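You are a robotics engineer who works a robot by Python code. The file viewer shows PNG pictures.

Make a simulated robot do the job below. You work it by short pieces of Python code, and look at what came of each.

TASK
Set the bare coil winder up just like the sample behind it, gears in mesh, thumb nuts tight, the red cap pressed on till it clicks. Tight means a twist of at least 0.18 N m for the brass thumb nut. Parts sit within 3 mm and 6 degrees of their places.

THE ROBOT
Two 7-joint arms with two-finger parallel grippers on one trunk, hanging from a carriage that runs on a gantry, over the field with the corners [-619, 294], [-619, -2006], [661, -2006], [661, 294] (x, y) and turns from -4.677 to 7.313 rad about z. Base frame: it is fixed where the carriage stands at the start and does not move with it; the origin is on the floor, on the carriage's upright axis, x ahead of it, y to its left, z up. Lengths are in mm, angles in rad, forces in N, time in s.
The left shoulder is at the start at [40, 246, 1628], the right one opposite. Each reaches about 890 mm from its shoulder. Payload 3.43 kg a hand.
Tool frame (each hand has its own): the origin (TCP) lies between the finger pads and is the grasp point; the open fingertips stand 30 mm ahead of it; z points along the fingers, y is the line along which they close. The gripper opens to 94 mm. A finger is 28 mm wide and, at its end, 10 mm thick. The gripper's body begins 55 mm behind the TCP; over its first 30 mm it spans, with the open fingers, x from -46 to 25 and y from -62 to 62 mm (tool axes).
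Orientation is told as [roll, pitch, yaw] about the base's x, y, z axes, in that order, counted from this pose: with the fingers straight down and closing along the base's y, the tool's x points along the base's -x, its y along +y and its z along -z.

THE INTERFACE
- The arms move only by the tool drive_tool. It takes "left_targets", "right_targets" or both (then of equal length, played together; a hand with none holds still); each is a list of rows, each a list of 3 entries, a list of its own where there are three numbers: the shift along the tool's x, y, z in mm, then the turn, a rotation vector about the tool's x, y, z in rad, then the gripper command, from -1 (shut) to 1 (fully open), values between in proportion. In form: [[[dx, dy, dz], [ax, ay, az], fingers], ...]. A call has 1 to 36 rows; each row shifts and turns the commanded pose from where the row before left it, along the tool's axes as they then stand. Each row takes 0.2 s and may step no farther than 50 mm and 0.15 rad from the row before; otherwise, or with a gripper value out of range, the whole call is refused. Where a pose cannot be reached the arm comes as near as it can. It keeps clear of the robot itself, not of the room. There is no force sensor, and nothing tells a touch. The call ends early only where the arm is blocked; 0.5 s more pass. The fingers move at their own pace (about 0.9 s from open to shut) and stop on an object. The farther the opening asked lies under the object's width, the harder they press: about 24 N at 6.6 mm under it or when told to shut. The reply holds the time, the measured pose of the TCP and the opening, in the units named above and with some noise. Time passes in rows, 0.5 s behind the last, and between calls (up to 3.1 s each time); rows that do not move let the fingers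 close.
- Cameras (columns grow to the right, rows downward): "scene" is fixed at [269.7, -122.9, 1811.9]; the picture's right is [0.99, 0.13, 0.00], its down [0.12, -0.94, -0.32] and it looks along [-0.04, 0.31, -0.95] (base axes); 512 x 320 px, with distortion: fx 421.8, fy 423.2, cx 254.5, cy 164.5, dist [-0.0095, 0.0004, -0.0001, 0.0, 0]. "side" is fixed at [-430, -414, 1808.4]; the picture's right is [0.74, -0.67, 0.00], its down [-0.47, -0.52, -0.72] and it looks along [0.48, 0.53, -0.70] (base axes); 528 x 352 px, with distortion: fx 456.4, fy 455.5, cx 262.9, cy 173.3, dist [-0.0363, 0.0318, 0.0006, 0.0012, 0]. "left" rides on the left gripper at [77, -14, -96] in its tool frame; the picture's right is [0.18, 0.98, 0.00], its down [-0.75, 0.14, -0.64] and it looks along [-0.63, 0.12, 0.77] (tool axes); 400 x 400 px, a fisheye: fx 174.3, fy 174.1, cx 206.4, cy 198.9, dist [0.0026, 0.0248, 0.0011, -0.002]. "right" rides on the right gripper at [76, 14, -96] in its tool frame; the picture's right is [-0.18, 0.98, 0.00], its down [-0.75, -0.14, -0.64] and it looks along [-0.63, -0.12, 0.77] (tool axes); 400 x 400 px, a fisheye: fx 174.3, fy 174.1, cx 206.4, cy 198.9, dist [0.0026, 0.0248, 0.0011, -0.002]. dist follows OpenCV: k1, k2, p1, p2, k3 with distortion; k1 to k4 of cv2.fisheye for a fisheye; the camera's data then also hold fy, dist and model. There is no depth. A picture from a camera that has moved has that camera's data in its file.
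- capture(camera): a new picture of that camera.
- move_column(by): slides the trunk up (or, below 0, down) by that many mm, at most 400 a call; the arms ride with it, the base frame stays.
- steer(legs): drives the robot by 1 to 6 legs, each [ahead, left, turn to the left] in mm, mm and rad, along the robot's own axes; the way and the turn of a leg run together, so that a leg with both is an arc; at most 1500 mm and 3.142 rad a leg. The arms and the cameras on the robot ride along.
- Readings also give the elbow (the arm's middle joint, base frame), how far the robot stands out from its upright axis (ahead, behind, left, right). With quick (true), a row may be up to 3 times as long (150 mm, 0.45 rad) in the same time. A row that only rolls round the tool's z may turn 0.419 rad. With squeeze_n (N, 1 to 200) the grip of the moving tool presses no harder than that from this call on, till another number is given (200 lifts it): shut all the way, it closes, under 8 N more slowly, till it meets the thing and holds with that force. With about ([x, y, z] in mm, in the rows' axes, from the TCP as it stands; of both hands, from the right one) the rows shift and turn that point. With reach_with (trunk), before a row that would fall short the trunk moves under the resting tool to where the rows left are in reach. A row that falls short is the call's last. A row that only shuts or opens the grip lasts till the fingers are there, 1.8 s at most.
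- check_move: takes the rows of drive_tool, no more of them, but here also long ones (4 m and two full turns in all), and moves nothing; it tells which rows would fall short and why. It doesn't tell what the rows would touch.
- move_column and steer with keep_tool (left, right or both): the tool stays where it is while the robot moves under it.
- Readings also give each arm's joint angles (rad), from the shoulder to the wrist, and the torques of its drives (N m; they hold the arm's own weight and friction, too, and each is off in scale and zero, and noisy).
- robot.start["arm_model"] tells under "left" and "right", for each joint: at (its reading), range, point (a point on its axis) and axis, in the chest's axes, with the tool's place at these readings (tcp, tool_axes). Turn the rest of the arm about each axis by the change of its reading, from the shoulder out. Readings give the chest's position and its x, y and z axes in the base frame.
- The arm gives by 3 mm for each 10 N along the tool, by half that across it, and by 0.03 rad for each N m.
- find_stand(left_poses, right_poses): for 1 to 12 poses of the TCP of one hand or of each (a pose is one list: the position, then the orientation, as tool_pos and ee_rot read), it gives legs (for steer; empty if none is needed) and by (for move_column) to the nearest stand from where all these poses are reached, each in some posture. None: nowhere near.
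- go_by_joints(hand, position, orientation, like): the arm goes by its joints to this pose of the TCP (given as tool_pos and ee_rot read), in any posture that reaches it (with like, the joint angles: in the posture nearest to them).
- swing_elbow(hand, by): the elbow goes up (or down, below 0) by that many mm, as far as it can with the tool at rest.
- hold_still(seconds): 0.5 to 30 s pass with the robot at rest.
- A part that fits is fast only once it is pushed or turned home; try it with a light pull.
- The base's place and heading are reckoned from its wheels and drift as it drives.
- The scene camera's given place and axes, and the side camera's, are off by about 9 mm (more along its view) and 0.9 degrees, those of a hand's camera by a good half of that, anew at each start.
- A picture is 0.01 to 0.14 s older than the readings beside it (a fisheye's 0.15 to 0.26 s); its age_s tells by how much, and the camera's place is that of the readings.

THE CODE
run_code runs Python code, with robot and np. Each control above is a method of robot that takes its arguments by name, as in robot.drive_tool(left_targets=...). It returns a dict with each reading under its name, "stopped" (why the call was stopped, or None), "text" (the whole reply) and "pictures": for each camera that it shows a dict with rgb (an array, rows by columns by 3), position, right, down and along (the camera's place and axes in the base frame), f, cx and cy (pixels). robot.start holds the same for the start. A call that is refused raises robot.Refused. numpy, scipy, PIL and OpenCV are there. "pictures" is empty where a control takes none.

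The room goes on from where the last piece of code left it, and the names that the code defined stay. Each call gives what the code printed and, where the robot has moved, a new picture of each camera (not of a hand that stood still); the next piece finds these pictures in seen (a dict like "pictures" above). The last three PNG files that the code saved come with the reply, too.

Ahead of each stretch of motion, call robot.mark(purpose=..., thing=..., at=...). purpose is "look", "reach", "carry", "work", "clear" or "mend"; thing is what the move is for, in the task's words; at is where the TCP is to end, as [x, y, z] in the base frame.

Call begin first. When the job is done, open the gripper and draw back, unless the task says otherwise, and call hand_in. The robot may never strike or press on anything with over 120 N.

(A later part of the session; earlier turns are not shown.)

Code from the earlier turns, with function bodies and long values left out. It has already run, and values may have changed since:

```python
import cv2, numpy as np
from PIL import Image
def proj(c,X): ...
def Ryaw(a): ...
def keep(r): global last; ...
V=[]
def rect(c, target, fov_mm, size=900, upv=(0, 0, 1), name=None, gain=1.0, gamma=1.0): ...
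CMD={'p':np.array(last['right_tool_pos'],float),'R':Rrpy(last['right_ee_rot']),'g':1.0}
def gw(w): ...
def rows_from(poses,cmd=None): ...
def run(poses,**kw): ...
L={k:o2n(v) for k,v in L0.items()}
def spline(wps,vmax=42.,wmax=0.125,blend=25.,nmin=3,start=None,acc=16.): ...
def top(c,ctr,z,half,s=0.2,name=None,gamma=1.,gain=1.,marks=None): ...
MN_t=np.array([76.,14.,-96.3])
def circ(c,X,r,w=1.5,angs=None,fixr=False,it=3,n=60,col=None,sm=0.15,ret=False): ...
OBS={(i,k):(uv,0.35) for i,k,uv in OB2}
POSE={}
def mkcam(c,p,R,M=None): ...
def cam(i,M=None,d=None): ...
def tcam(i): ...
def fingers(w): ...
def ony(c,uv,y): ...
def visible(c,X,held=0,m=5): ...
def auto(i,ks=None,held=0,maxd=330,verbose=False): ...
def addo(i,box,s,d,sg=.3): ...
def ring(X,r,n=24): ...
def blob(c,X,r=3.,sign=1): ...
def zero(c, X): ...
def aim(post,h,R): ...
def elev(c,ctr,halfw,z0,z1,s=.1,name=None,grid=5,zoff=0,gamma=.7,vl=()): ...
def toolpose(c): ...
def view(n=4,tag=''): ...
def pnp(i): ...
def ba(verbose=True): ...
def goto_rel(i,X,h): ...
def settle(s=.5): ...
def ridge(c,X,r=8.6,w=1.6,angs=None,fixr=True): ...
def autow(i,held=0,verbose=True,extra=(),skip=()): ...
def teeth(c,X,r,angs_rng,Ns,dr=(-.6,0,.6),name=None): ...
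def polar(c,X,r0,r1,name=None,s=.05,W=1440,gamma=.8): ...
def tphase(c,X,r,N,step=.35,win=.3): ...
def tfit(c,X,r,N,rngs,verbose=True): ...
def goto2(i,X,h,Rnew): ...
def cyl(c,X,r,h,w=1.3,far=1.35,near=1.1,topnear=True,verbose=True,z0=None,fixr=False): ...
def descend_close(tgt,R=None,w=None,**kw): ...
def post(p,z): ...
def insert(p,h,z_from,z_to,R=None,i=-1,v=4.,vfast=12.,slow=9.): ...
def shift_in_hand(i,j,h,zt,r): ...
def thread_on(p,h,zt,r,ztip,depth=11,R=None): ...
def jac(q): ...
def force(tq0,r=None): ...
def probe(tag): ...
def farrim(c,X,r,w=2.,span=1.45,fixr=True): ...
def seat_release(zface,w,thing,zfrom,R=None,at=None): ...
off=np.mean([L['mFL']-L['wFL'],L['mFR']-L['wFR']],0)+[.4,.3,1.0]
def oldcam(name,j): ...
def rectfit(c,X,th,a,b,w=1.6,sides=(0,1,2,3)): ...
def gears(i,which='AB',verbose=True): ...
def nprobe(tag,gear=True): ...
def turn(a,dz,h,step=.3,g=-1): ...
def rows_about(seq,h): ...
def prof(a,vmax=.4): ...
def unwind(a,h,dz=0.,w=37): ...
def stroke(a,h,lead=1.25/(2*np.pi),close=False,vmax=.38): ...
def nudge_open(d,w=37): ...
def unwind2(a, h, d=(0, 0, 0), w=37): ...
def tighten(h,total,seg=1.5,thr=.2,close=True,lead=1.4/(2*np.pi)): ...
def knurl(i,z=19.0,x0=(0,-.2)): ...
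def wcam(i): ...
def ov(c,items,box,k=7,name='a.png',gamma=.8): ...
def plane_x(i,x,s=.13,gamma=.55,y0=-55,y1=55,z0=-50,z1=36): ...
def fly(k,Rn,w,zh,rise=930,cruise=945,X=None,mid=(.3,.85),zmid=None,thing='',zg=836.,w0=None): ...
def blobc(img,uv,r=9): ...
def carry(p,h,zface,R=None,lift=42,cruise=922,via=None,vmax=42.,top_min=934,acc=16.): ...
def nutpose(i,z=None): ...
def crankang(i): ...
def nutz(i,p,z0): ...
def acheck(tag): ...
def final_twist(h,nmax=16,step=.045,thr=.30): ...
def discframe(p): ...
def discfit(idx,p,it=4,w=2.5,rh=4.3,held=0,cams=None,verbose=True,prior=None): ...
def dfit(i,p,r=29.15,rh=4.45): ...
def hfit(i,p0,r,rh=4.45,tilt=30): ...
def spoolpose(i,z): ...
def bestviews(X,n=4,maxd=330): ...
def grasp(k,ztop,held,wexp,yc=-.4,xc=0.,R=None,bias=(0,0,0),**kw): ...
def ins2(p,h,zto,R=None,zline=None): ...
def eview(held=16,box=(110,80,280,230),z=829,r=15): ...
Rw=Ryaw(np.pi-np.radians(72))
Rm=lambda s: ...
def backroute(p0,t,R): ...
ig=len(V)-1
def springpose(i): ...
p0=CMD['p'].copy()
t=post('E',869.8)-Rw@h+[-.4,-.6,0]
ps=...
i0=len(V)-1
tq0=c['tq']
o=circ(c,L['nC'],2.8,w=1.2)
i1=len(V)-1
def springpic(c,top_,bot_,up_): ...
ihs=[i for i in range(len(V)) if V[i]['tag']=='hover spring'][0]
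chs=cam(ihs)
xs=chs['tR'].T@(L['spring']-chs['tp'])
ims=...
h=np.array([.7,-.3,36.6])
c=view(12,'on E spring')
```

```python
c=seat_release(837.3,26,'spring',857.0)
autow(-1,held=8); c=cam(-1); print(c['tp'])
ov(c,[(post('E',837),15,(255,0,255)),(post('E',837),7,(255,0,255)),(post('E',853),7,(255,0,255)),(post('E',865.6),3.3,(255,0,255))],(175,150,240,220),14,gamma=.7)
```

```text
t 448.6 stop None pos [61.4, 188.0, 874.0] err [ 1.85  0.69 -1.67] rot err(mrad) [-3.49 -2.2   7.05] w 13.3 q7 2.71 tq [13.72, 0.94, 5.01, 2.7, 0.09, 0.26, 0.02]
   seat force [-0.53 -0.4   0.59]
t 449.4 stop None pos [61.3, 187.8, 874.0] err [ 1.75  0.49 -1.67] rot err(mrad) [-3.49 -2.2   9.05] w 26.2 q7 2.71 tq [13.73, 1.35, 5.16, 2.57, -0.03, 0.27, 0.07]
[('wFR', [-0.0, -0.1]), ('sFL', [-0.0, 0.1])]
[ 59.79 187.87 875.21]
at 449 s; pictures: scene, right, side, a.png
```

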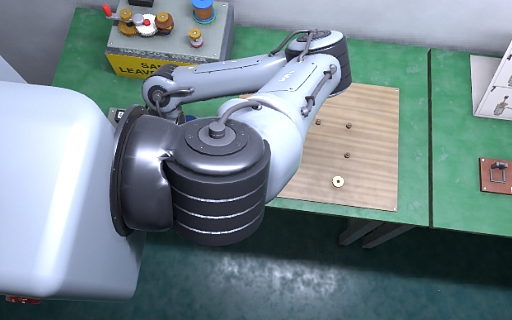

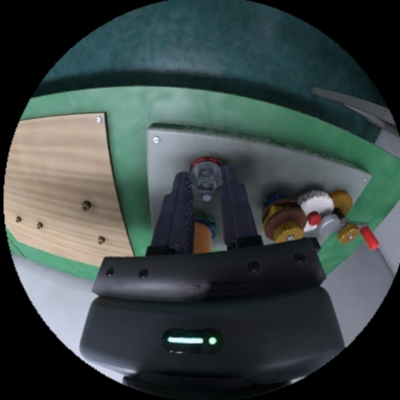

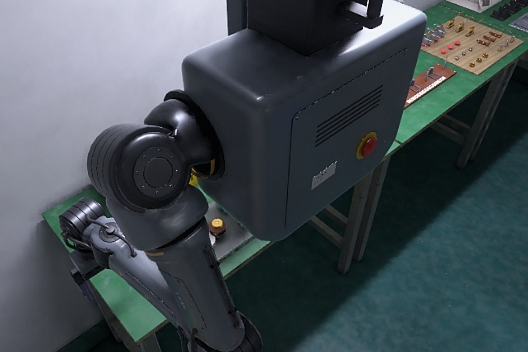

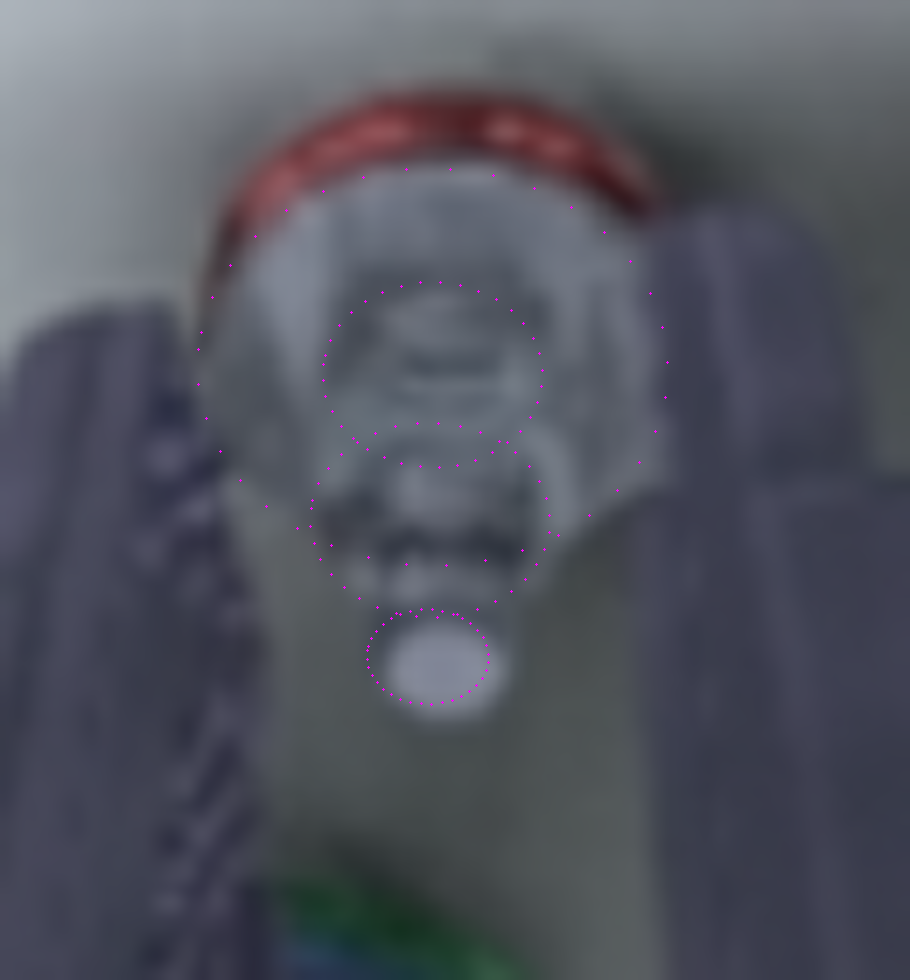

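```python
a0=-np.radians(72); a1=3.1; Rm=lambda s: Ryaw(np.pi+a0+(a1-a0)*s); Rn=Rm(1); p0=CMD['p'].copy(); ph=np.r_[L['nut3'][:2]+[-.5,-2],872]
P=lambda s,z: np.r_[p0[:2]+s*(ph-p0)[:2],z]
ps=spline([(P(0,908),Rw,gw(26)),(P(.33,914),Rm(.33),gw(40)),(P(.66,906),Rm(.66),gw(40)),(ph,Rn,gw(40))],blend=24,wmax=.147,acc=20)
print(len(ps),np.array([p[0] for p in ps]).round(0).tolist()[:6]); print(robot.check_move(right_targets=rows_from(ps))['text'])
robot.mark(purpose='reach',thing='last thumb nut',at=[448.4,197.7,838.])
run(ps); settle(); c=view(8,'hover nut3 c'); print(auto(-1,verbose=True)); c=cam(-1); print(c['tp'],c['tR'][:,2])
print(circ(c,L['nut3'],4.3),circ(c,L['nut3'],13.6))
top(c,L['nut3'],818.4,30,.07,'a.png',marks=[(*L['nut3'][:2],4.3),(*L['nut3'][:2],14)])
```

```text
33 [[60.0, 187.0, 887.0], [63.0, 187.0, 908.0], [76.0, 188.0, 909.0], [89.0, 188.0, 909.0], [101.0, 188.0, 910.0], [114.0, 188.0, 911.0]]
every row is in reach
t 456.3 stop None pos [449.0, 200.4, 871.1] err [ 1.14  4.73 -0.9 ] rot err(mrad) [-3.    0.11 12.59] w 40.2 q7 -2.808 tq [8.78, 8.96, 4.25, 0.21, -0.11, 0.24, 0.08]
nut3 [-0.04 -0.    0.  ] 4.2 0.1 1.0 True
['nut3']
[448.52 200.82 871.1 ] [-0. -0. -1.]
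(array([448.32, 197.66, 818.4 ]), np.float64(4.202740799368986), 0.09809518340496984, np.float64(1.0)) (array([448.27, 197.61, 818.4 ]), np.float64(13.548331216098978), 0.1007334729743198, np.float64(0.9666666666666667))
at 457 s; pictures: scene, right, side, a.png
```

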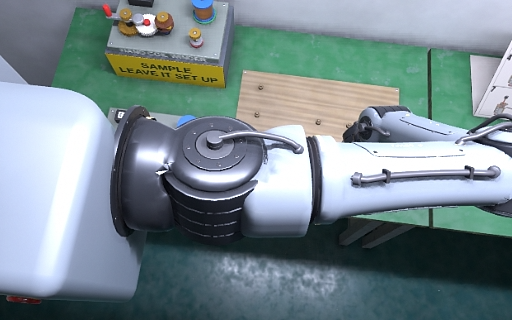

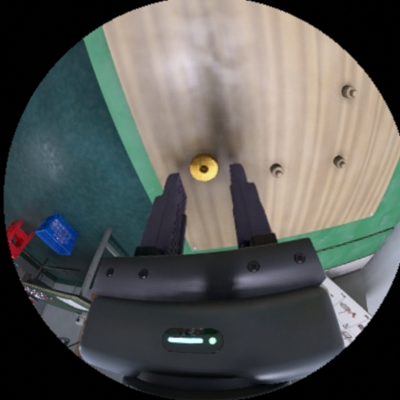

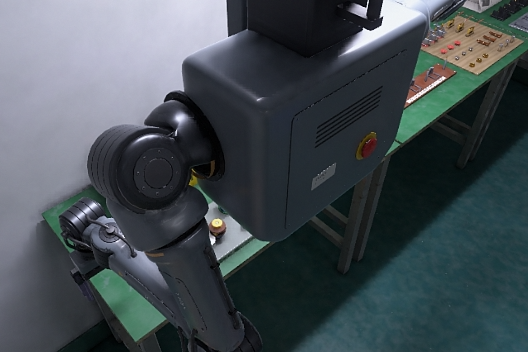

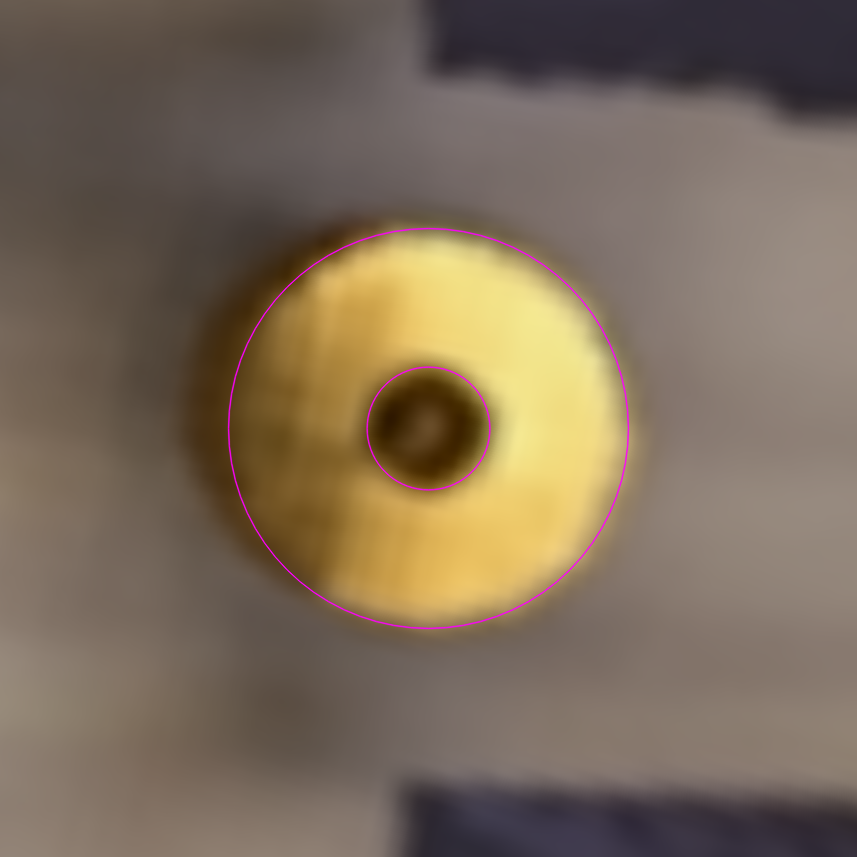

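```python
zt=grasp('nut3',19.2,14,28,yc=-.3,bias=(0,.5,0)); ig=len(V)-1; print(nutpose(ig))
robot.mark(purpose='carry',thing='last thumb nut',at=[60.8,188.1,891.])
run(spline([(CMD['p']+[0,0,50],CMD['R'],-1)],vmax=16,acc=6)); c=view(6,'lift nut3 c'); print(nutpose(len(V)-1))
ims=[]
for i in (ig,len(V)-1):
    ct=tcam(i); im,_=rect(ct,[0,0,20],60,size=(500,600),upv=(1,0,0),gamma=.6); ims.append(im)
Image.fromarray(np.hstack(ims)).save('a.png')
```

```text
grasp at [447.72 193.38 838.49]
t 458.8 stop None pos [449.6, 197.4, 835.8] err [ 1.88  4.02 -2.69] rot err(mrad) [-4.96  1.19  8.6 ] w 26.9 q7 -2.796 tq [8.96, 9.7, 3.43, -0.19, 0.15, 0.22, -0.03]
[]
in hand [-0.13  0.07 18.3 ] [448.25 197.69 836.7 ]
(array([ 0.75, -0.66]), array([ 1.11, -0.15]), array([ 0.59, -0.27]))
t 460.4 stop None pos [449.3, 197.1, 888.9] err [1.58 3.72 0.41] rot err(mrad) [-2.96  1.11  8.59] w 26.9 q7 -2.813 tq [8.43, 9.02, 4.65, 0.19, -0.13, 0.2, 0.03]
(array([ 0.38, -0.49]), array([ 1.2 , -0.23]), array([ 0.51, -0.24]))
at 460 s; pictures: scene, right, side, a.png
```

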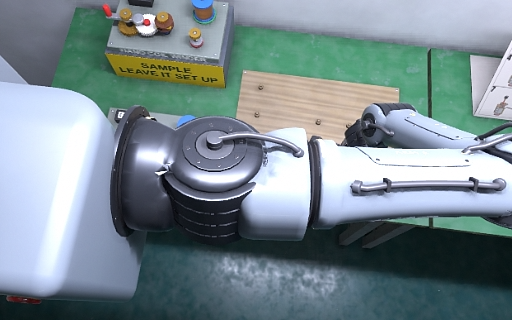

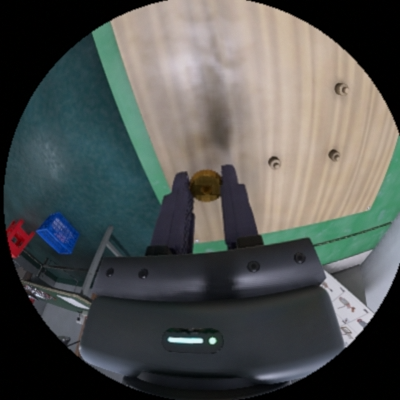

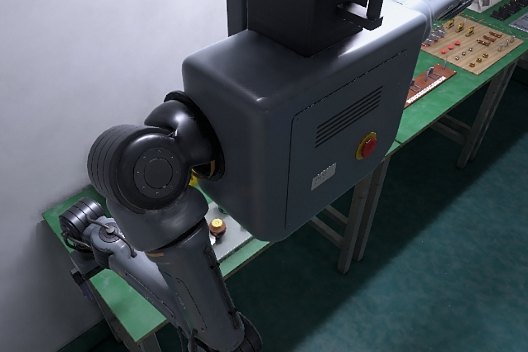

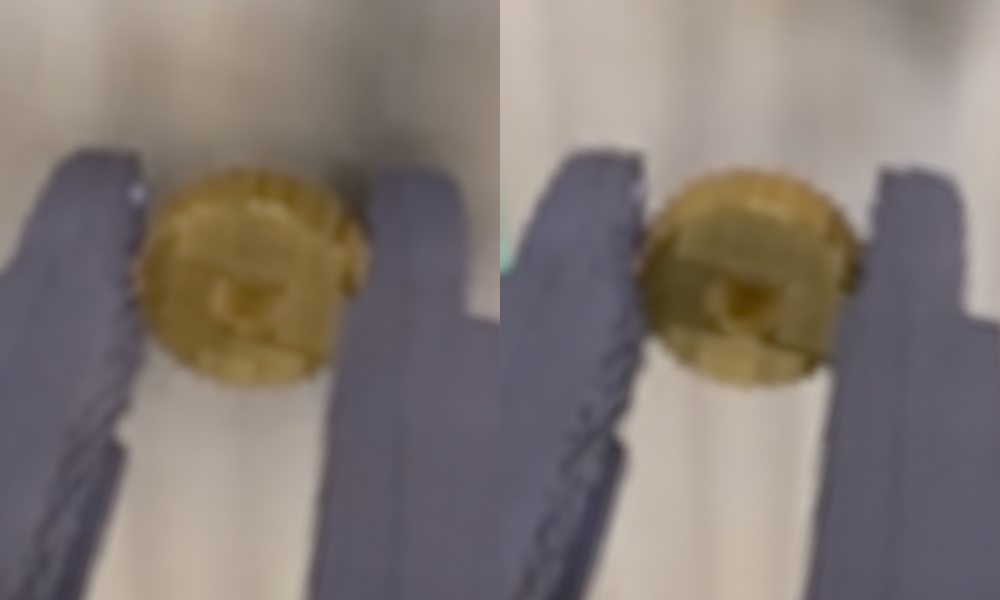

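```python
RE=CMD['R'].copy(); h=np.array([.5,-.25,31.6]); t=post('E',869.8)-RE@h+[-.6,-1.,0]; p0=CMD['p'].copy()
ps=spline([(np.array([260,205,908.]),RE,-1),(np.r_[t[:2]+[50,2],915],RE,-1),(np.r_[t[:2],912],RE,-1),(t,RE,-1)],blend=24,vmax=30,acc=7)
run(ps); settle(); c=view(8,'low E nut'); i0=len(V)-1; tq0=c['tq']; print(nutpose(i0,18.6))
rect(tcam(-1),[0,0,20],60,size=(800,800),upv=(1,0,0),gamma=.7,name='a.png')
autow(-1,held=14,skip=('Et','Eb')); gears(-1); c=cam(-1)
o=circ(c,L['nC'],2.8,w=1.2); print(o)
if o and o[2]<.2: OBS[i0,'nC']=(proj(c,o[0])[0],.3)
pnp(i0); c=cam(-1); print('face',c['tp']+c['tR']@h,L['Eb'])
ov(c,[(post('D',829),29.2,(255,0,255)),(post('D',881.3),25.8,(255,0,255)),(post('E',837),15,(255,0,255)),(post('E',833),16,(255,0,255)),(post('C',879),13.8,(255,0,255)),(post('B',854.5),8,(255,0,255))],(120,20,340,230),5,name='b.png')
```

```text
t 464.4 stop None pos [61.1, 188.0, 900.6] err [ 0.31  0.8  -0.8 ] rot err(mrad) [-2.96  1.11  8.59] w 26.9 q7 -1.529 tq [14.08, 1.6, 5.61, 2.21, 0.12, 0.22, -0.04]
(array([ 0.48, -0.07]), array([ 0.63, -0.08]), array([ 0.34, -0.09]))
[('sFL', [-0.2, 0.0])]
(array([-20.16, 212.87, 878.8 ]), np.float64(3.1063933582700325), 0.05044804680125495, np.float64(1.0))
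face [ 61.05 188.51 868.83] [ 60.88 187.97 822.78]
at 465 s; pictures: scene, right, side, a.png, b.png
```

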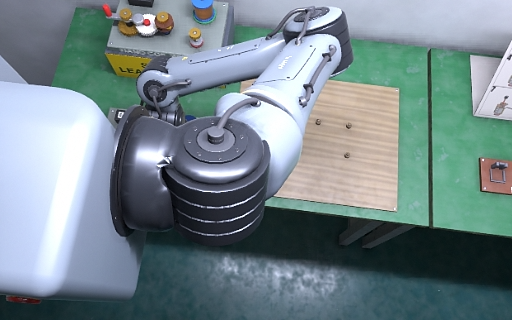

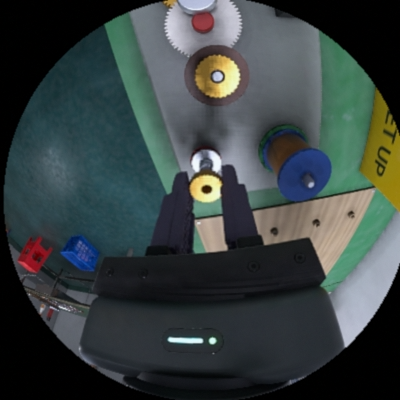

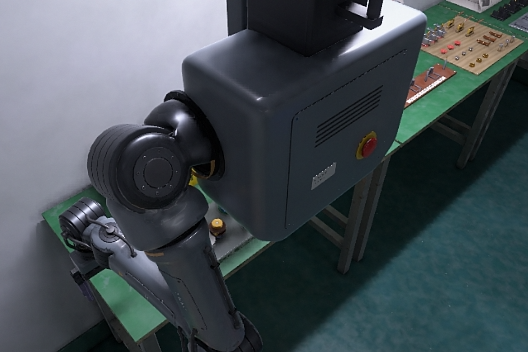

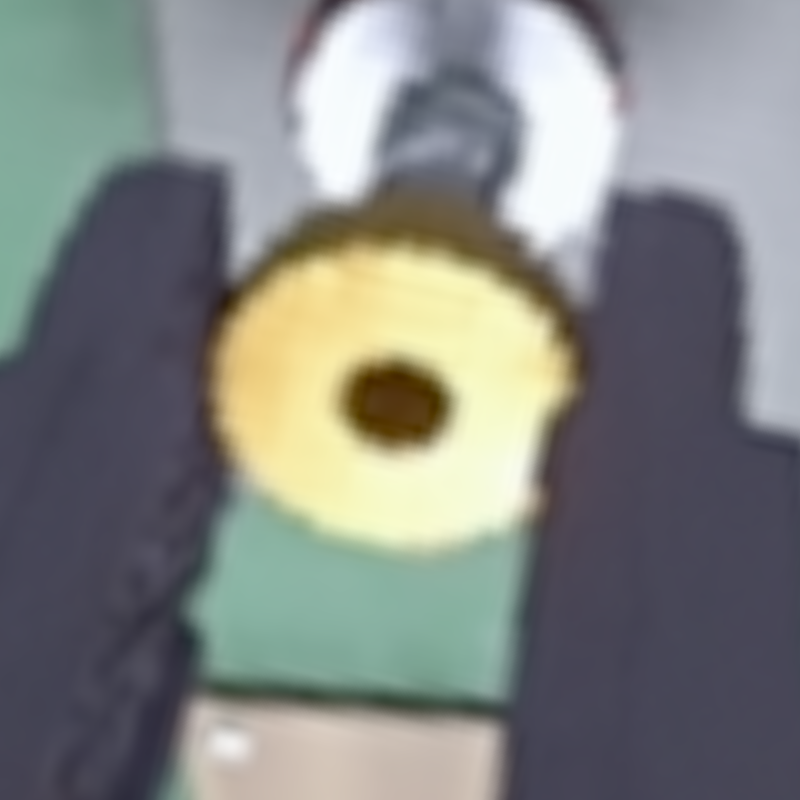

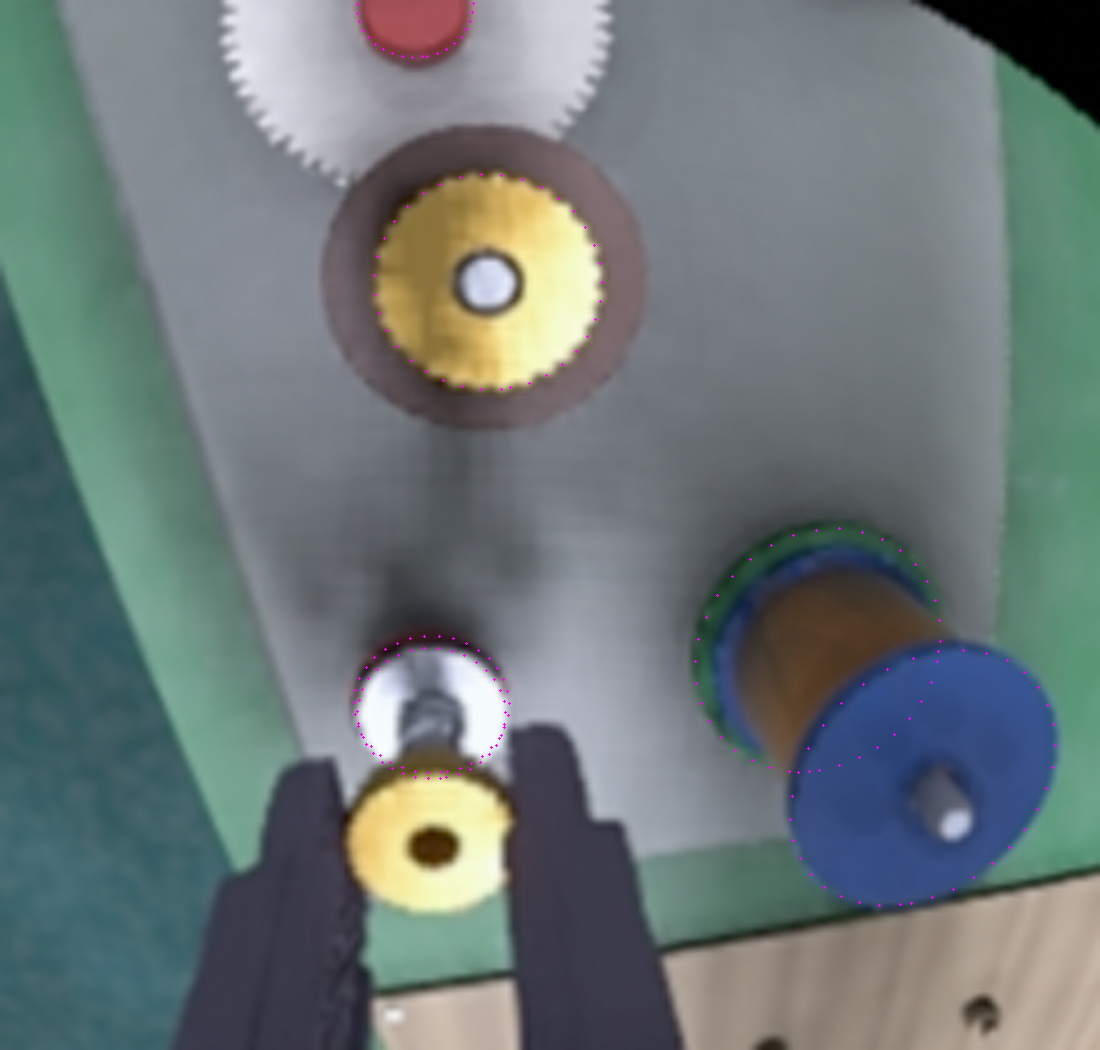

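```python
h=np.array([.45,-.15,31.6])
def eprobe(tag,settled=True,z0=None):
    c=view(5,tag); i=len(V)-1; autow(-1,held=14,skip=('Et','Eb'),verbose=False); gears(-1,verbose=False); c=cam(-1)
    if visible(c,L['nC'],14,3):
        o=circ(c,L['nC'],3.0,w=1.2)
        if o and o[2]<.15 and np.linalg.norm(o[0]-L['nC'])<2.5: OBS[i,'nC']=(proj(c,o[0])[0],.3)
    pnp(i); c=cam(-1)
    print('   ',[k[1] for k in OBS if k[0]==i],'cmd z %.2f'%CMD['p'][2],'tool',c['tp'],'face',c['tp']+c['tR']@h,'F',force(tq0)[:3],'tq7',last['right_joint torques'][6],'nut top',nutz(i,'E',c['tp'][2]-h[2]+13 if z0 is None else z0))
run(ins2('E',h,861.3)); eprobe('nut step E'); print(nutpose(len(V)-1,18.6))
lag=.5*(V[-1]['tool'][2]+V[-1]['position'][2]+MN_t[2])-CMD['p'][2]; print(lag)
if lag<.8:
    p=CMD['p'].copy(); run([(p+[0,0,-2],RE,-1),(p+[0,0,-3.4],RE,-1)]); eprobe('nut step E'); print(nutpose(len(V)-1,18.6))
rect(tcam(-1),[0,0,20],60,size=(800,800),upv=(1,0,0),gamma=.7,name='a.png')
```

```text
shift [-0.22 -0.64  0.  ]
t 465.9 stop None pos [62.0, 187.2, 892.3] err [ 1.42  0.65 -1.57] rot err(mrad) [-4.96  1.19  8.6 ] w 26.9 q7 -1.555 tq [13.99, 1.77, 5.2, 2.17, -0.06, 0.28, 0.02]
    ['sFL', 'nC'] cmd z 893.87 tool [ 61.43 187.94 892.66] face [ 60.91 187.65 861.06] F [ 0.44  0.1  -0.25] tq7 0.02 nut top [874.14, 874.01]
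(array([ 0.48, -0.07]), array([ 0.59, -0.05]), array([0.79, 0.84]))
-1.5202351070565783
t 466.4 stop None pos [61.2, 187.4, 890.6] err [0.62 0.85 0.13] rot err(mrad) [-2.96  1.11  8.59] w 26.9 q7 -1.557 tq [13.2, 1.5, 5.0, 1.55, 0.4, 0.34, -0.04]
    ['sFL', 'nC'] cmd z 890.47 tool [ 61.44 188.05 890.6 ] face [ 60.95 187.8  859.  ] F [-1.56  0.47 -5.01] tq7 -0.04 nut top [871.92, 872.16]
(array([ 0.63, -0.09]), array([ 0.48, -0.09]), array([0.35, 0.22]))
at 466 s; pictures: scene, right, side, a.png
```

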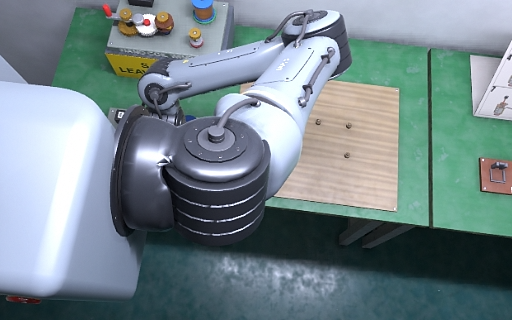

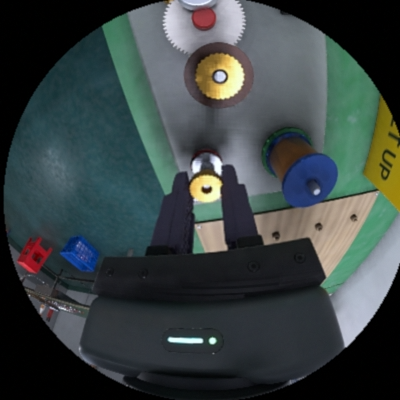

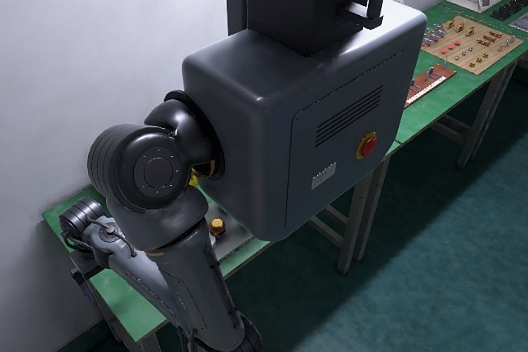

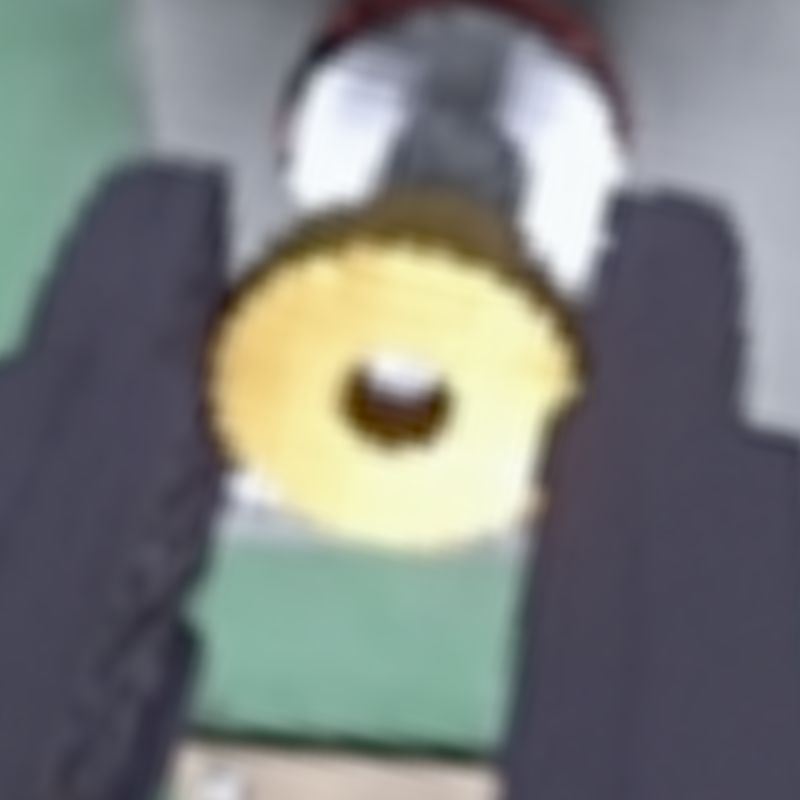

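```python
robot.mark(purpose='work',thing='last thumb nut',at=[60.8,188.1,885.])
stroke(4.5,h,lead=1.25/(2*np.pi)); settle(); eprobe('turn E 1'); print(last['right_elbow'])
top(tcam(-1),(0,0),18.6,25,.06,'a.png',gamma=.7)
```

```text
t 469.4 stop None pos [60.8, 188.4, 889.2] err [ 0.9   1.56 -0.37] rot err [ 2.66 -3.59  7.4 ] w 26.3 q [-1.328, -0.763, 2.848] tq [11.5, 2.08, 4.35, 2.71, -0.07, 0.38, 0.08]
    ['wFR', 'sFL', 'nC'] cmd z 889.57 tool [ 60.55 188.07 888.77] face [ 60.82 187.75 857.17] F [ 0.02 -2.93 -3.02] tq7 0.04 nut top [869.36, 869.62]
[342.4, 234.3, 1210.1]
at 470 s; pictures: scene, right, side, a.png
```

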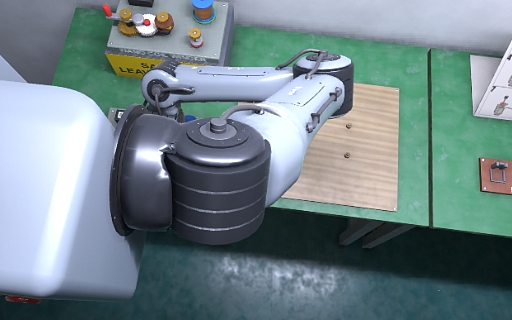

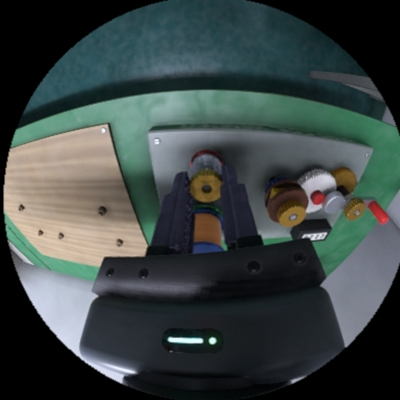

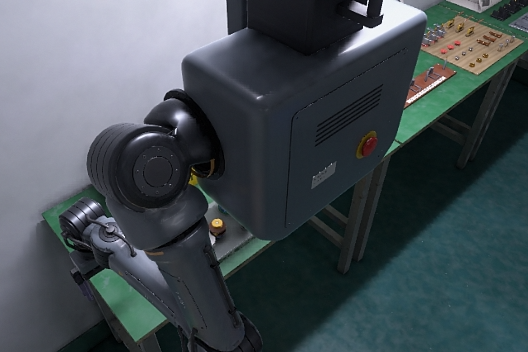

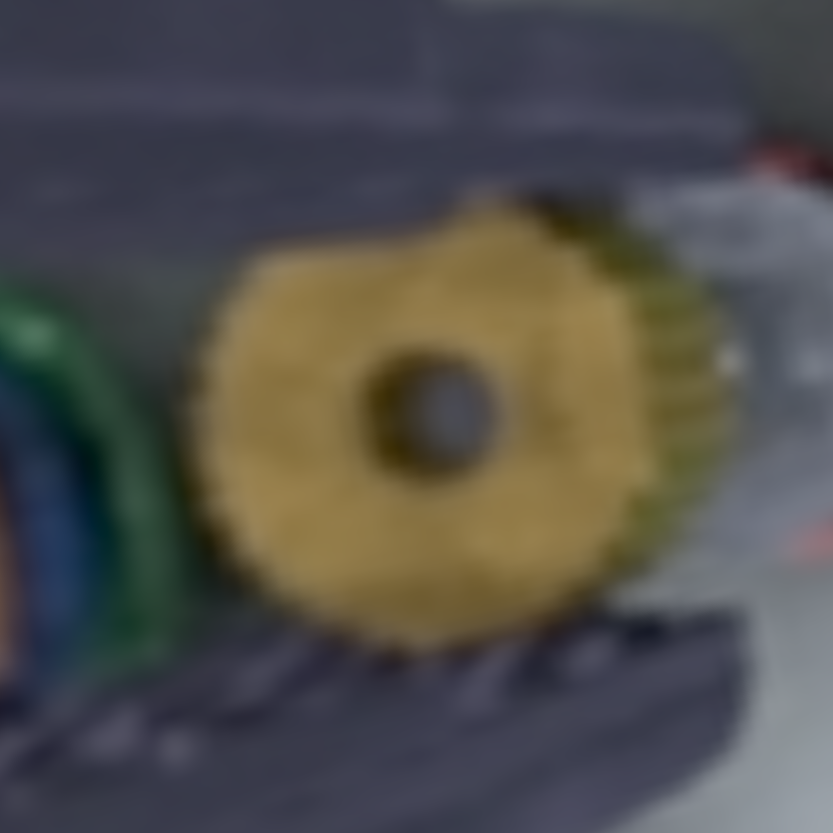

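```python
h=np.array([.3,-.2,31.8])
for k in range(3):
    unwind2(5.75,h,d=(0,0,.5 if k==0 else 0),w=37); stroke(5.75,h,close=True,lead=1.3/2/np.pi)
    if last['stopped'] or last['right_joint torques'][6]>.2: break
settle(); eprobe('turn E 4')
top(tcam(-1),(0,0),18.6,25,.06,'a.png',gamma=.7)
```

```text
t 474.3 stop None pos [60.0, 188.9, 888.1] w 37.1 q [-0.92, -0.536, -2.681] tq [15.36, 0.68, 4.79, 1.33, 0.06, 0.35, 0.02]
t 478.7 stop None pos [61.9, 187.0, 887.4] err [ 2.    0.16 -1.49] rot err [ 1.34 -1.79 11.41] w 26.7 q [-1.312, -0.757, 2.84] tq [12.48, 2.9, 4.76, 1.93, -0.11, 0.08, 0.06]
t 483.0 stop None pos [61.2, 189.0, 886.5] w 37.6 q [-0.901, -0.534, -2.679] tq [15.04, 1.54, 4.9, 1.69, 0.01, 0.2, 0.11]
t 487.4 stop None pos [60.8, 188.0, 884.8] err [ 0.9   1.16 -2.9 ] rot err [ 0.35 -1.97  8.41] w 26.3 q [-1.302, -0.749, 2.836] tq [13.1, 2.16, 5.37, 2.91, -0.09, 0.15, 0.06]
t 491.7 stop None pos [60.8, 188.4, 884.5] w 37.4 q [-0.932, -0.539, -2.704] tq [15.09, 1.05, 5.07, 1.98, -0.09, 0.35, 0.08]
t 496.2 stop None pos [61.2, 186.5, 884.3] err [ 1.3  -0.34 -2.21] rot err [-0.81 -1.16 14.41] w 26.3 q [-1.326, -0.771, 2.81] tq [12.62, 1.9, 5.16, 2.83, 0.03, 0.25, -0.01]
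    ['wFR', 'sFL', 'nC'] cmd z 886.51 tool [ 60.75 187.75 883.75] face [ 61.01 187.44 851.95] F [ 0.17 -1.92  0.17] tq7 -0.07 nut top [865.83, 866.56]
at 497 s; pictures: scene, right, side, a.png
```

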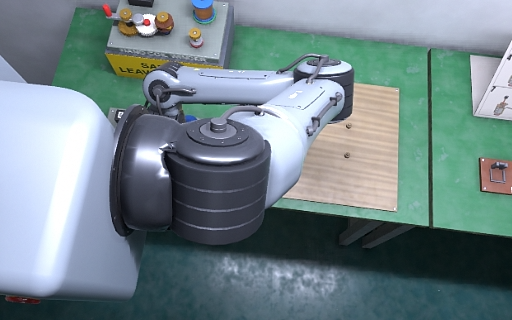

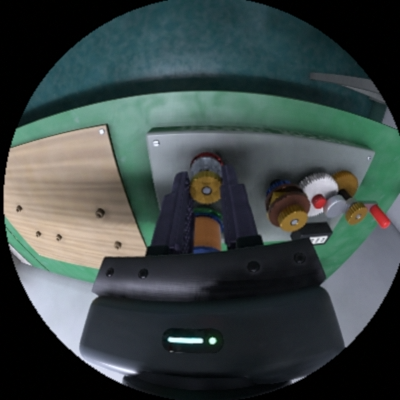

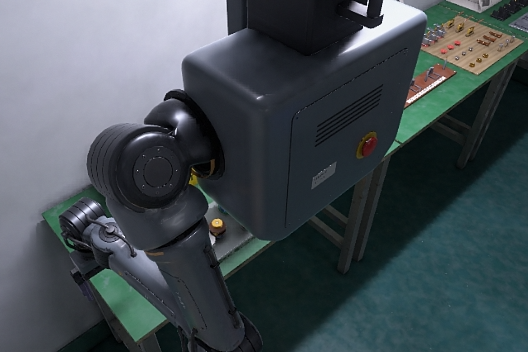

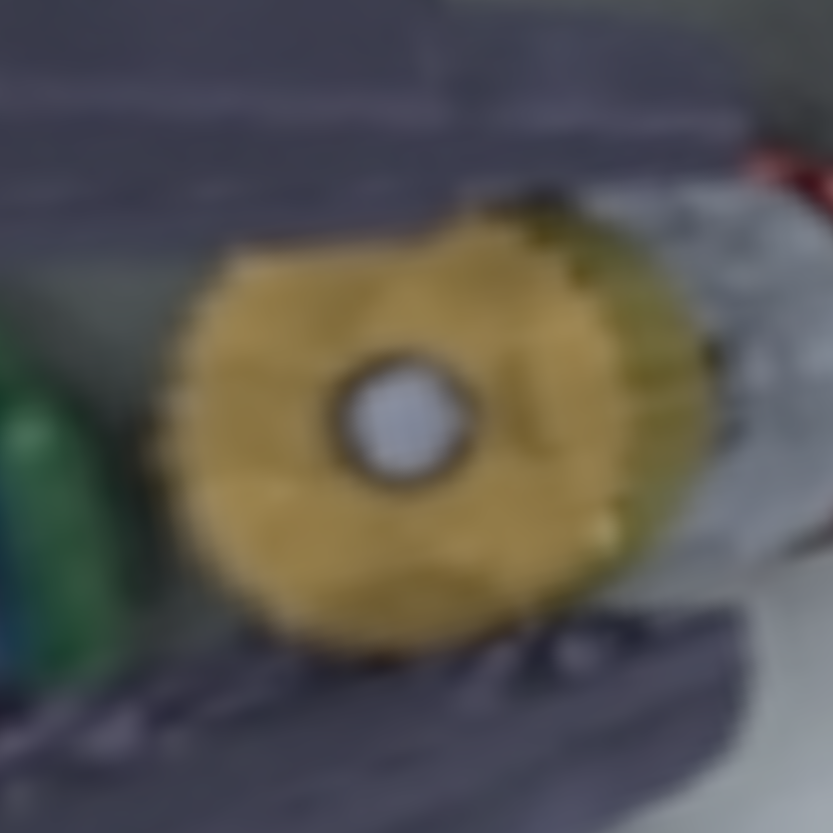

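```python
h=np.array([0.,-.25,31.8])
unwind2(5.7,h,d=(0,0,.4),w=37); stroke(2.4,h,close=True,lead=1.2/2/np.pi); w0=last['right_grip_width']
for k in range(5):
    if last['right_joint torques'][6]>.16 or abs(last['right_grip_width']-w0)>.25 or last['right_joint angles'][6]>2.3: break
    stroke(.55,h,lead=1.0/2/np.pi)
settle(); eprobe('turn E 5',z0=866)
top(tcam(-1),(0,0),18.6,25,.06,'a.png',gamma=.7)
```

```text
t 501.1 stop None pos [61.4, 186.1, 883.9] w 37.2 q [-0.918, -0.541, -2.653] tq [15.35, 0.87, 4.84, 1.62, 0.05, 0.15, 0.07]
t 503.7 stop None pos [61.4, 186.7, 883.0] err [ 1.02 -0.26 -3.45] rot err [-4.44  0.57 11.59] w 26.3 q [-1.204, -0.693, -0.431] tq [13.61, 2.05, 4.76, 1.83, -0.67, 0.1, 0.03]
t 504.8 stop None pos [61.4, 186.6, 882.9] err [ 1.01 -0.23 -3.46] rot err [-1.96  0.42 16.59] w 26.3 q [-1.264, -0.733, 0.084] tq [13.36, 2.25, 4.81, 2.69, 0.25, 0.02, -0.05]
t 506.0 stop None pos [61.4, 186.6, 882.8] err [ 1.08 -0.11 -3.47] rot err [-1.44  1.38 12.59] w 26.3 q [-1.271, -0.74, 0.632] tq [13.07, 2.2, 5.17, 2.66, -0.15, 0.1, 0.07]
t 507.0 stop None pos [61.5, 186.6, 882.9] err [ 1.3  -0.04 -3.28] rot err [ 0.71  1.22 16.59] w 26.9 q [-1.253, -0.731, 1.187] tq [12.79, 2.41, 5.05, 2.39, -0.11, 0.23, 0.16]
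    ['wFR', 'wBR', 'sFL'] cmd z 886.18 tool [ 61.17 187.74 883.7 ] face [ 61.08 188.02 851.9 ] F [ 2.23 -1.78  0.32] tq7 0.2 nut top [865.56, 866.12]
at 507 s; pictures: scene, right, side, a.png
```

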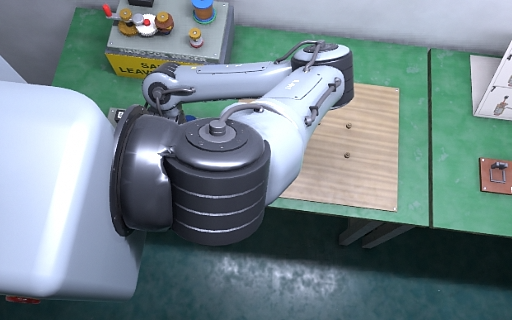

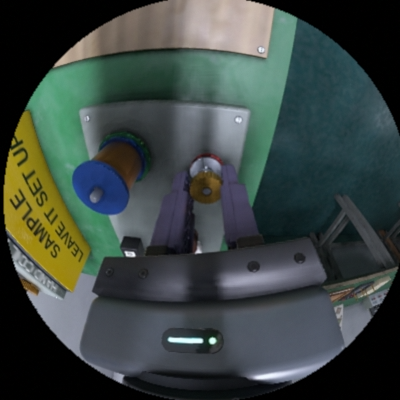

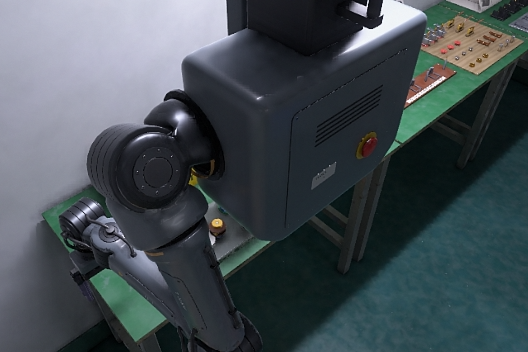

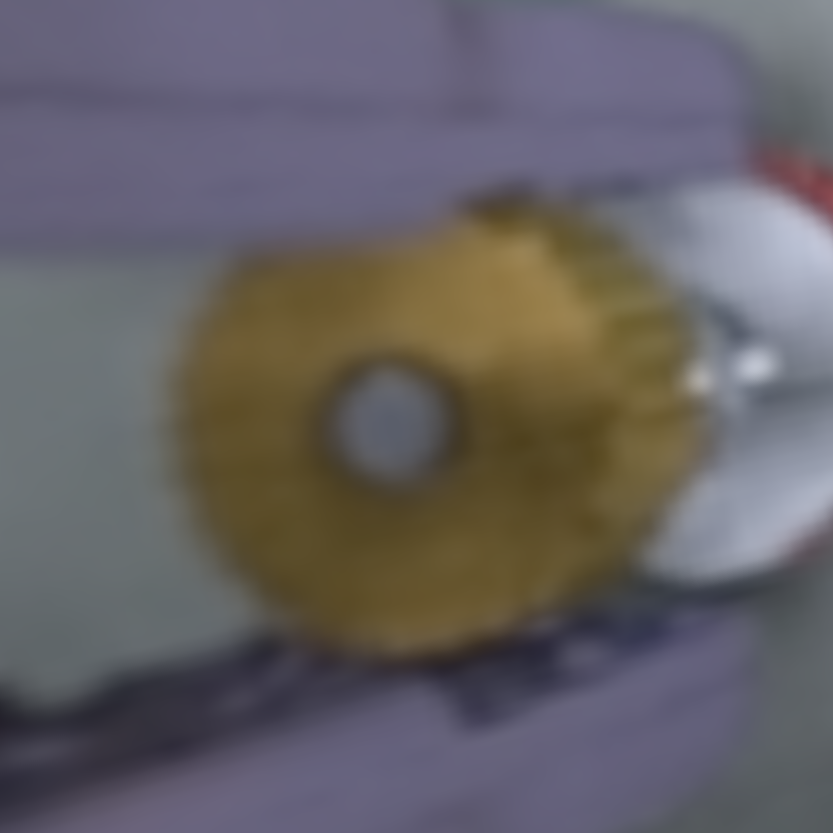

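```python
print(final_twist(h,step=.05)); settle(); eprobe('twist E',z0=866); print(last['right_joint torques'],last['right_grip_width'])
```

```text
t 507.9 stop None pos [61.8, 186.6, 882.9] err [ 1.61 -0.04 -3.28] rot err [ 0.98  0.21 21.59] w 26.9 q [-1.258, -0.733, 1.229] tq [12.78, 2.38, 5.15, 2.54, -0.02, 0.19, 0.2]
t 508.4 stop None pos [61.8, 186.6, 882.9] err [ 1.62 -0.03 -3.28] rot err [ 0.83  1.15 22.59] w 26.9 q [-1.264, -0.737, 1.274] tq [12.94, 2.15, 5.21, 2.48, -0.07, 0.21, 0.19]
t 508.8 stop None pos [61.6, 186.6, 883.0] err [ 1.43 -0.03 -3.18] rot err [-0.99 -0.11 21.59] w 26.8 q [-1.269, -0.74, 1.323] tq [12.97, 2.04, 4.99, 2.48, -0.09, 0.17, 0.11]
t 509.3 stop None pos [61.6, 186.6, 882.9] err [ 1.45 -0.03 -3.28] rot err [-0.12  2.   16.59] w 26.5 q [-1.253, -0.733, 1.384] tq [13.1, 2.19, 5.27, 3.03, -0.24, 0.31, 0.13]
t 509.8 stop None pos [61.7, 186.5, 882.9] err [ 1.56 -0.13 -3.28] rot err [-1.03  2.99 20.59] w 26.3 q [-1.26, -0.737, 1.429] tq [13.04, 2.29, 5.29, 2.69, -0.05, 0.2, 0.22]
t 510.2 stop None pos [61.7, 186.5, 882.9] err [ 1.57 -0.13 -3.28] rot err [ 0.11  3.   23.41] w 26.7 q [-1.264, -0.74, 1.471] tq [12.77, 2.32, 5.42, 2.3, 0.03, 0.14, 0.3]
t 510.7 stop None pos [61.5, 186.5, 883.0] err [ 1.38 -0.13 -3.18] rot err [ 1.08  0.91 27.41] w 26.6 q [-1.269, -0.742, 1.515] tq [12.98, 2.18, 5.25, 2.48, 0.03, 0.24, 0.37]
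[0.2, 0.19, 0.11, 0.13, 0.22, 0.3, 0.37]
    ['wFR', 'wBR', 'sFL'] cmd z 886.18 tool [ 61.04 187.67 883.5 ] face [ 61.04 187.96 851.7 ] F [ 0.73 -0.69  0.84] tq7 0.09 nut top [866.59, 865.98]
[13.59, 1.94, 5.23, 2.51, -0.07, 0.5, 0.09] 26.5
at 511 s; pictures: scene, right, side
```

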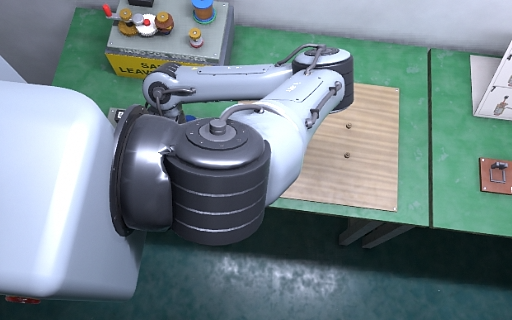

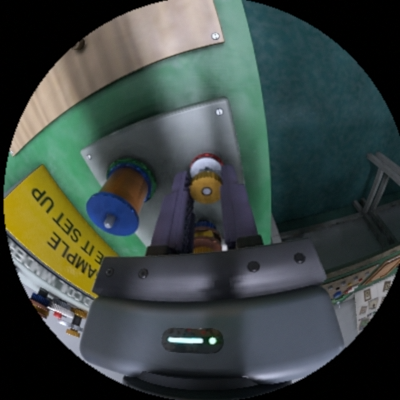

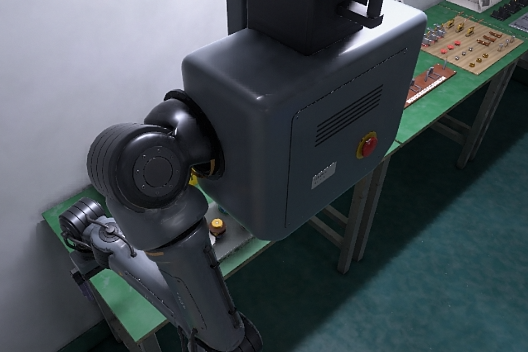

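```python
pts=[post('A',876),post('A',835),post('A',891)+[-43,0,0],post('B',854),post('B',830),post('C',879),post('C',835),post('D',890),post('D',829),post('E',866),post('E',829),post('E',829)+[0,-16,0],post('A',830)+[0,-28,0]]
best=[]; base=dict(V[-1]); base['w']=94.
for x in range(-20,200,20):
    for y in range(20,200,20):
        for z in (950,970,990):
            for th in (-70,-55,-40,-20,0):
                R=Ryaw(np.pi+np.radians(th)); c=mkcam(base,np.array([x,y,z],float),R); c['w']=94.
                n=sum(visible(c,p,0,4) for p in pts)
                if n>=len(pts)-1:
                    D=np.mean([np.linalg.norm(p-c['position']) for p in pts]); el=np.mean([(c['position'][2]-p[2])/np.linalg.norm(p-c['position']) for p in pts])
                    best.append((-n,round(D),round(el,2),x,y,z,th))
best.sort(key=lambda b:b[0]*50+b[1]+b[2]*200); 
for b in best[:14]: print(b)
print(np.degrees(np.arctan2(CMD['R'][1,0],CMD['R'][0,0])))
```

```text
(-13, 238, np.float64(0.81), -20, 180, 950, -40)
(-13, 243, np.float64(0.8), -20, 140, 950, 0)
(-13, 248, np.float64(0.86), -20, 180, 970, 0)
(-13, 258, np.float64(0.82), -20, 160, 970, -20)
(-13, 252, np.float64(0.85), -20, 180, 970, -20)
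(-13, 259, np.float64(0.82), -20, 140, 970, 0)
(-13, 253, np.float64(0.85), -20, 160, 970, 0)
(-13, 255, np.float64(0.84), -20, 180, 970, -40)
(-13, 255, np.float64(0.84), 0, 180, 970, 0)
(-13, 260, np.float64(0.82), 0, 160, 970, 0)
(-13, 260, np.float64(0.82), 0, 180, 970, -40)
(-13, 258, np.float64(0.83), 0, 180, 970, -20)
(-13, 263, np.float64(0.81), -20, 160, 970, -40)
(-13, 267, np.float64(0.8), -20, 140, 970, -20)
-5.729577951308101
at 511 s; pictures: none, as the robot has not moved
```

```python
R=CMD['R'].copy(); p0=CMD['p'].copy(); pe=np.array([0.,135.,995.])
robot.mark(purpose='clear',thing='last thumb nut',at=[float(x) for x in pe])
ps=[(p0,R,gw(38))]+spline([(np.r_[p0[:2],935],R,gw(38)),(pe,R,1.)],blend=26,vmax=32,acc=12,start=(p0,R,gw(38)))
print(np.array([np.r_[p[0],p[2]] for p in ps]).round(1))
run(ps); settle(); c=view(30,'final'); i=len(V)-1
autow(-1); gears(-1); pnp(-1); c=cam(-1); print(c['tp'],last['right_grip_width'],crankang(-1))
im,_=rect(c,[-25,225,845],300,size=(1400,800),upv=(0,1,1),gamma=.8,name='a.png')
cs=cam(0); rect(cs,np.array([-25,225,845])+off,300,size=(1400,800),upv=(0,1,1),gamma=.8,name='b.png')
```

```text
[[ 60.1 186.6 886.2  -0.2]
 [ 60.1 186.6 892.1  -0.2]
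 [ 60.1 186.6 908.   -0.2]
 [ 57.9 184.8 932.4  -0.2]
 [ 44.8 173.5 950.3   1. ]
 [ 28.8 159.7 966.2   1. ]
 [ 13.2 146.3 981.8   1. ]
 [  3.6 138.1 991.4   1. ]
 [  0.  135.  995.    1. ]]
t 513.8 stop None pos [2.8, 134.1, 992.8] err [ 2.8 -0.9 -2.2] rot err(mrad) [ 0.18  1.99 15.41] w 93.5 q7 2.29 tq [13.67, 1.5, 5.77, 0.99, 0.08, 0.33, -0.01]
[('wFR', [-0.0, -0.1])]
[  2.4  134.19 992.35] 93.5 (0.2, 0.28, 65)
at 514 s; pictures: scene, right, side, a.png, b.png
```

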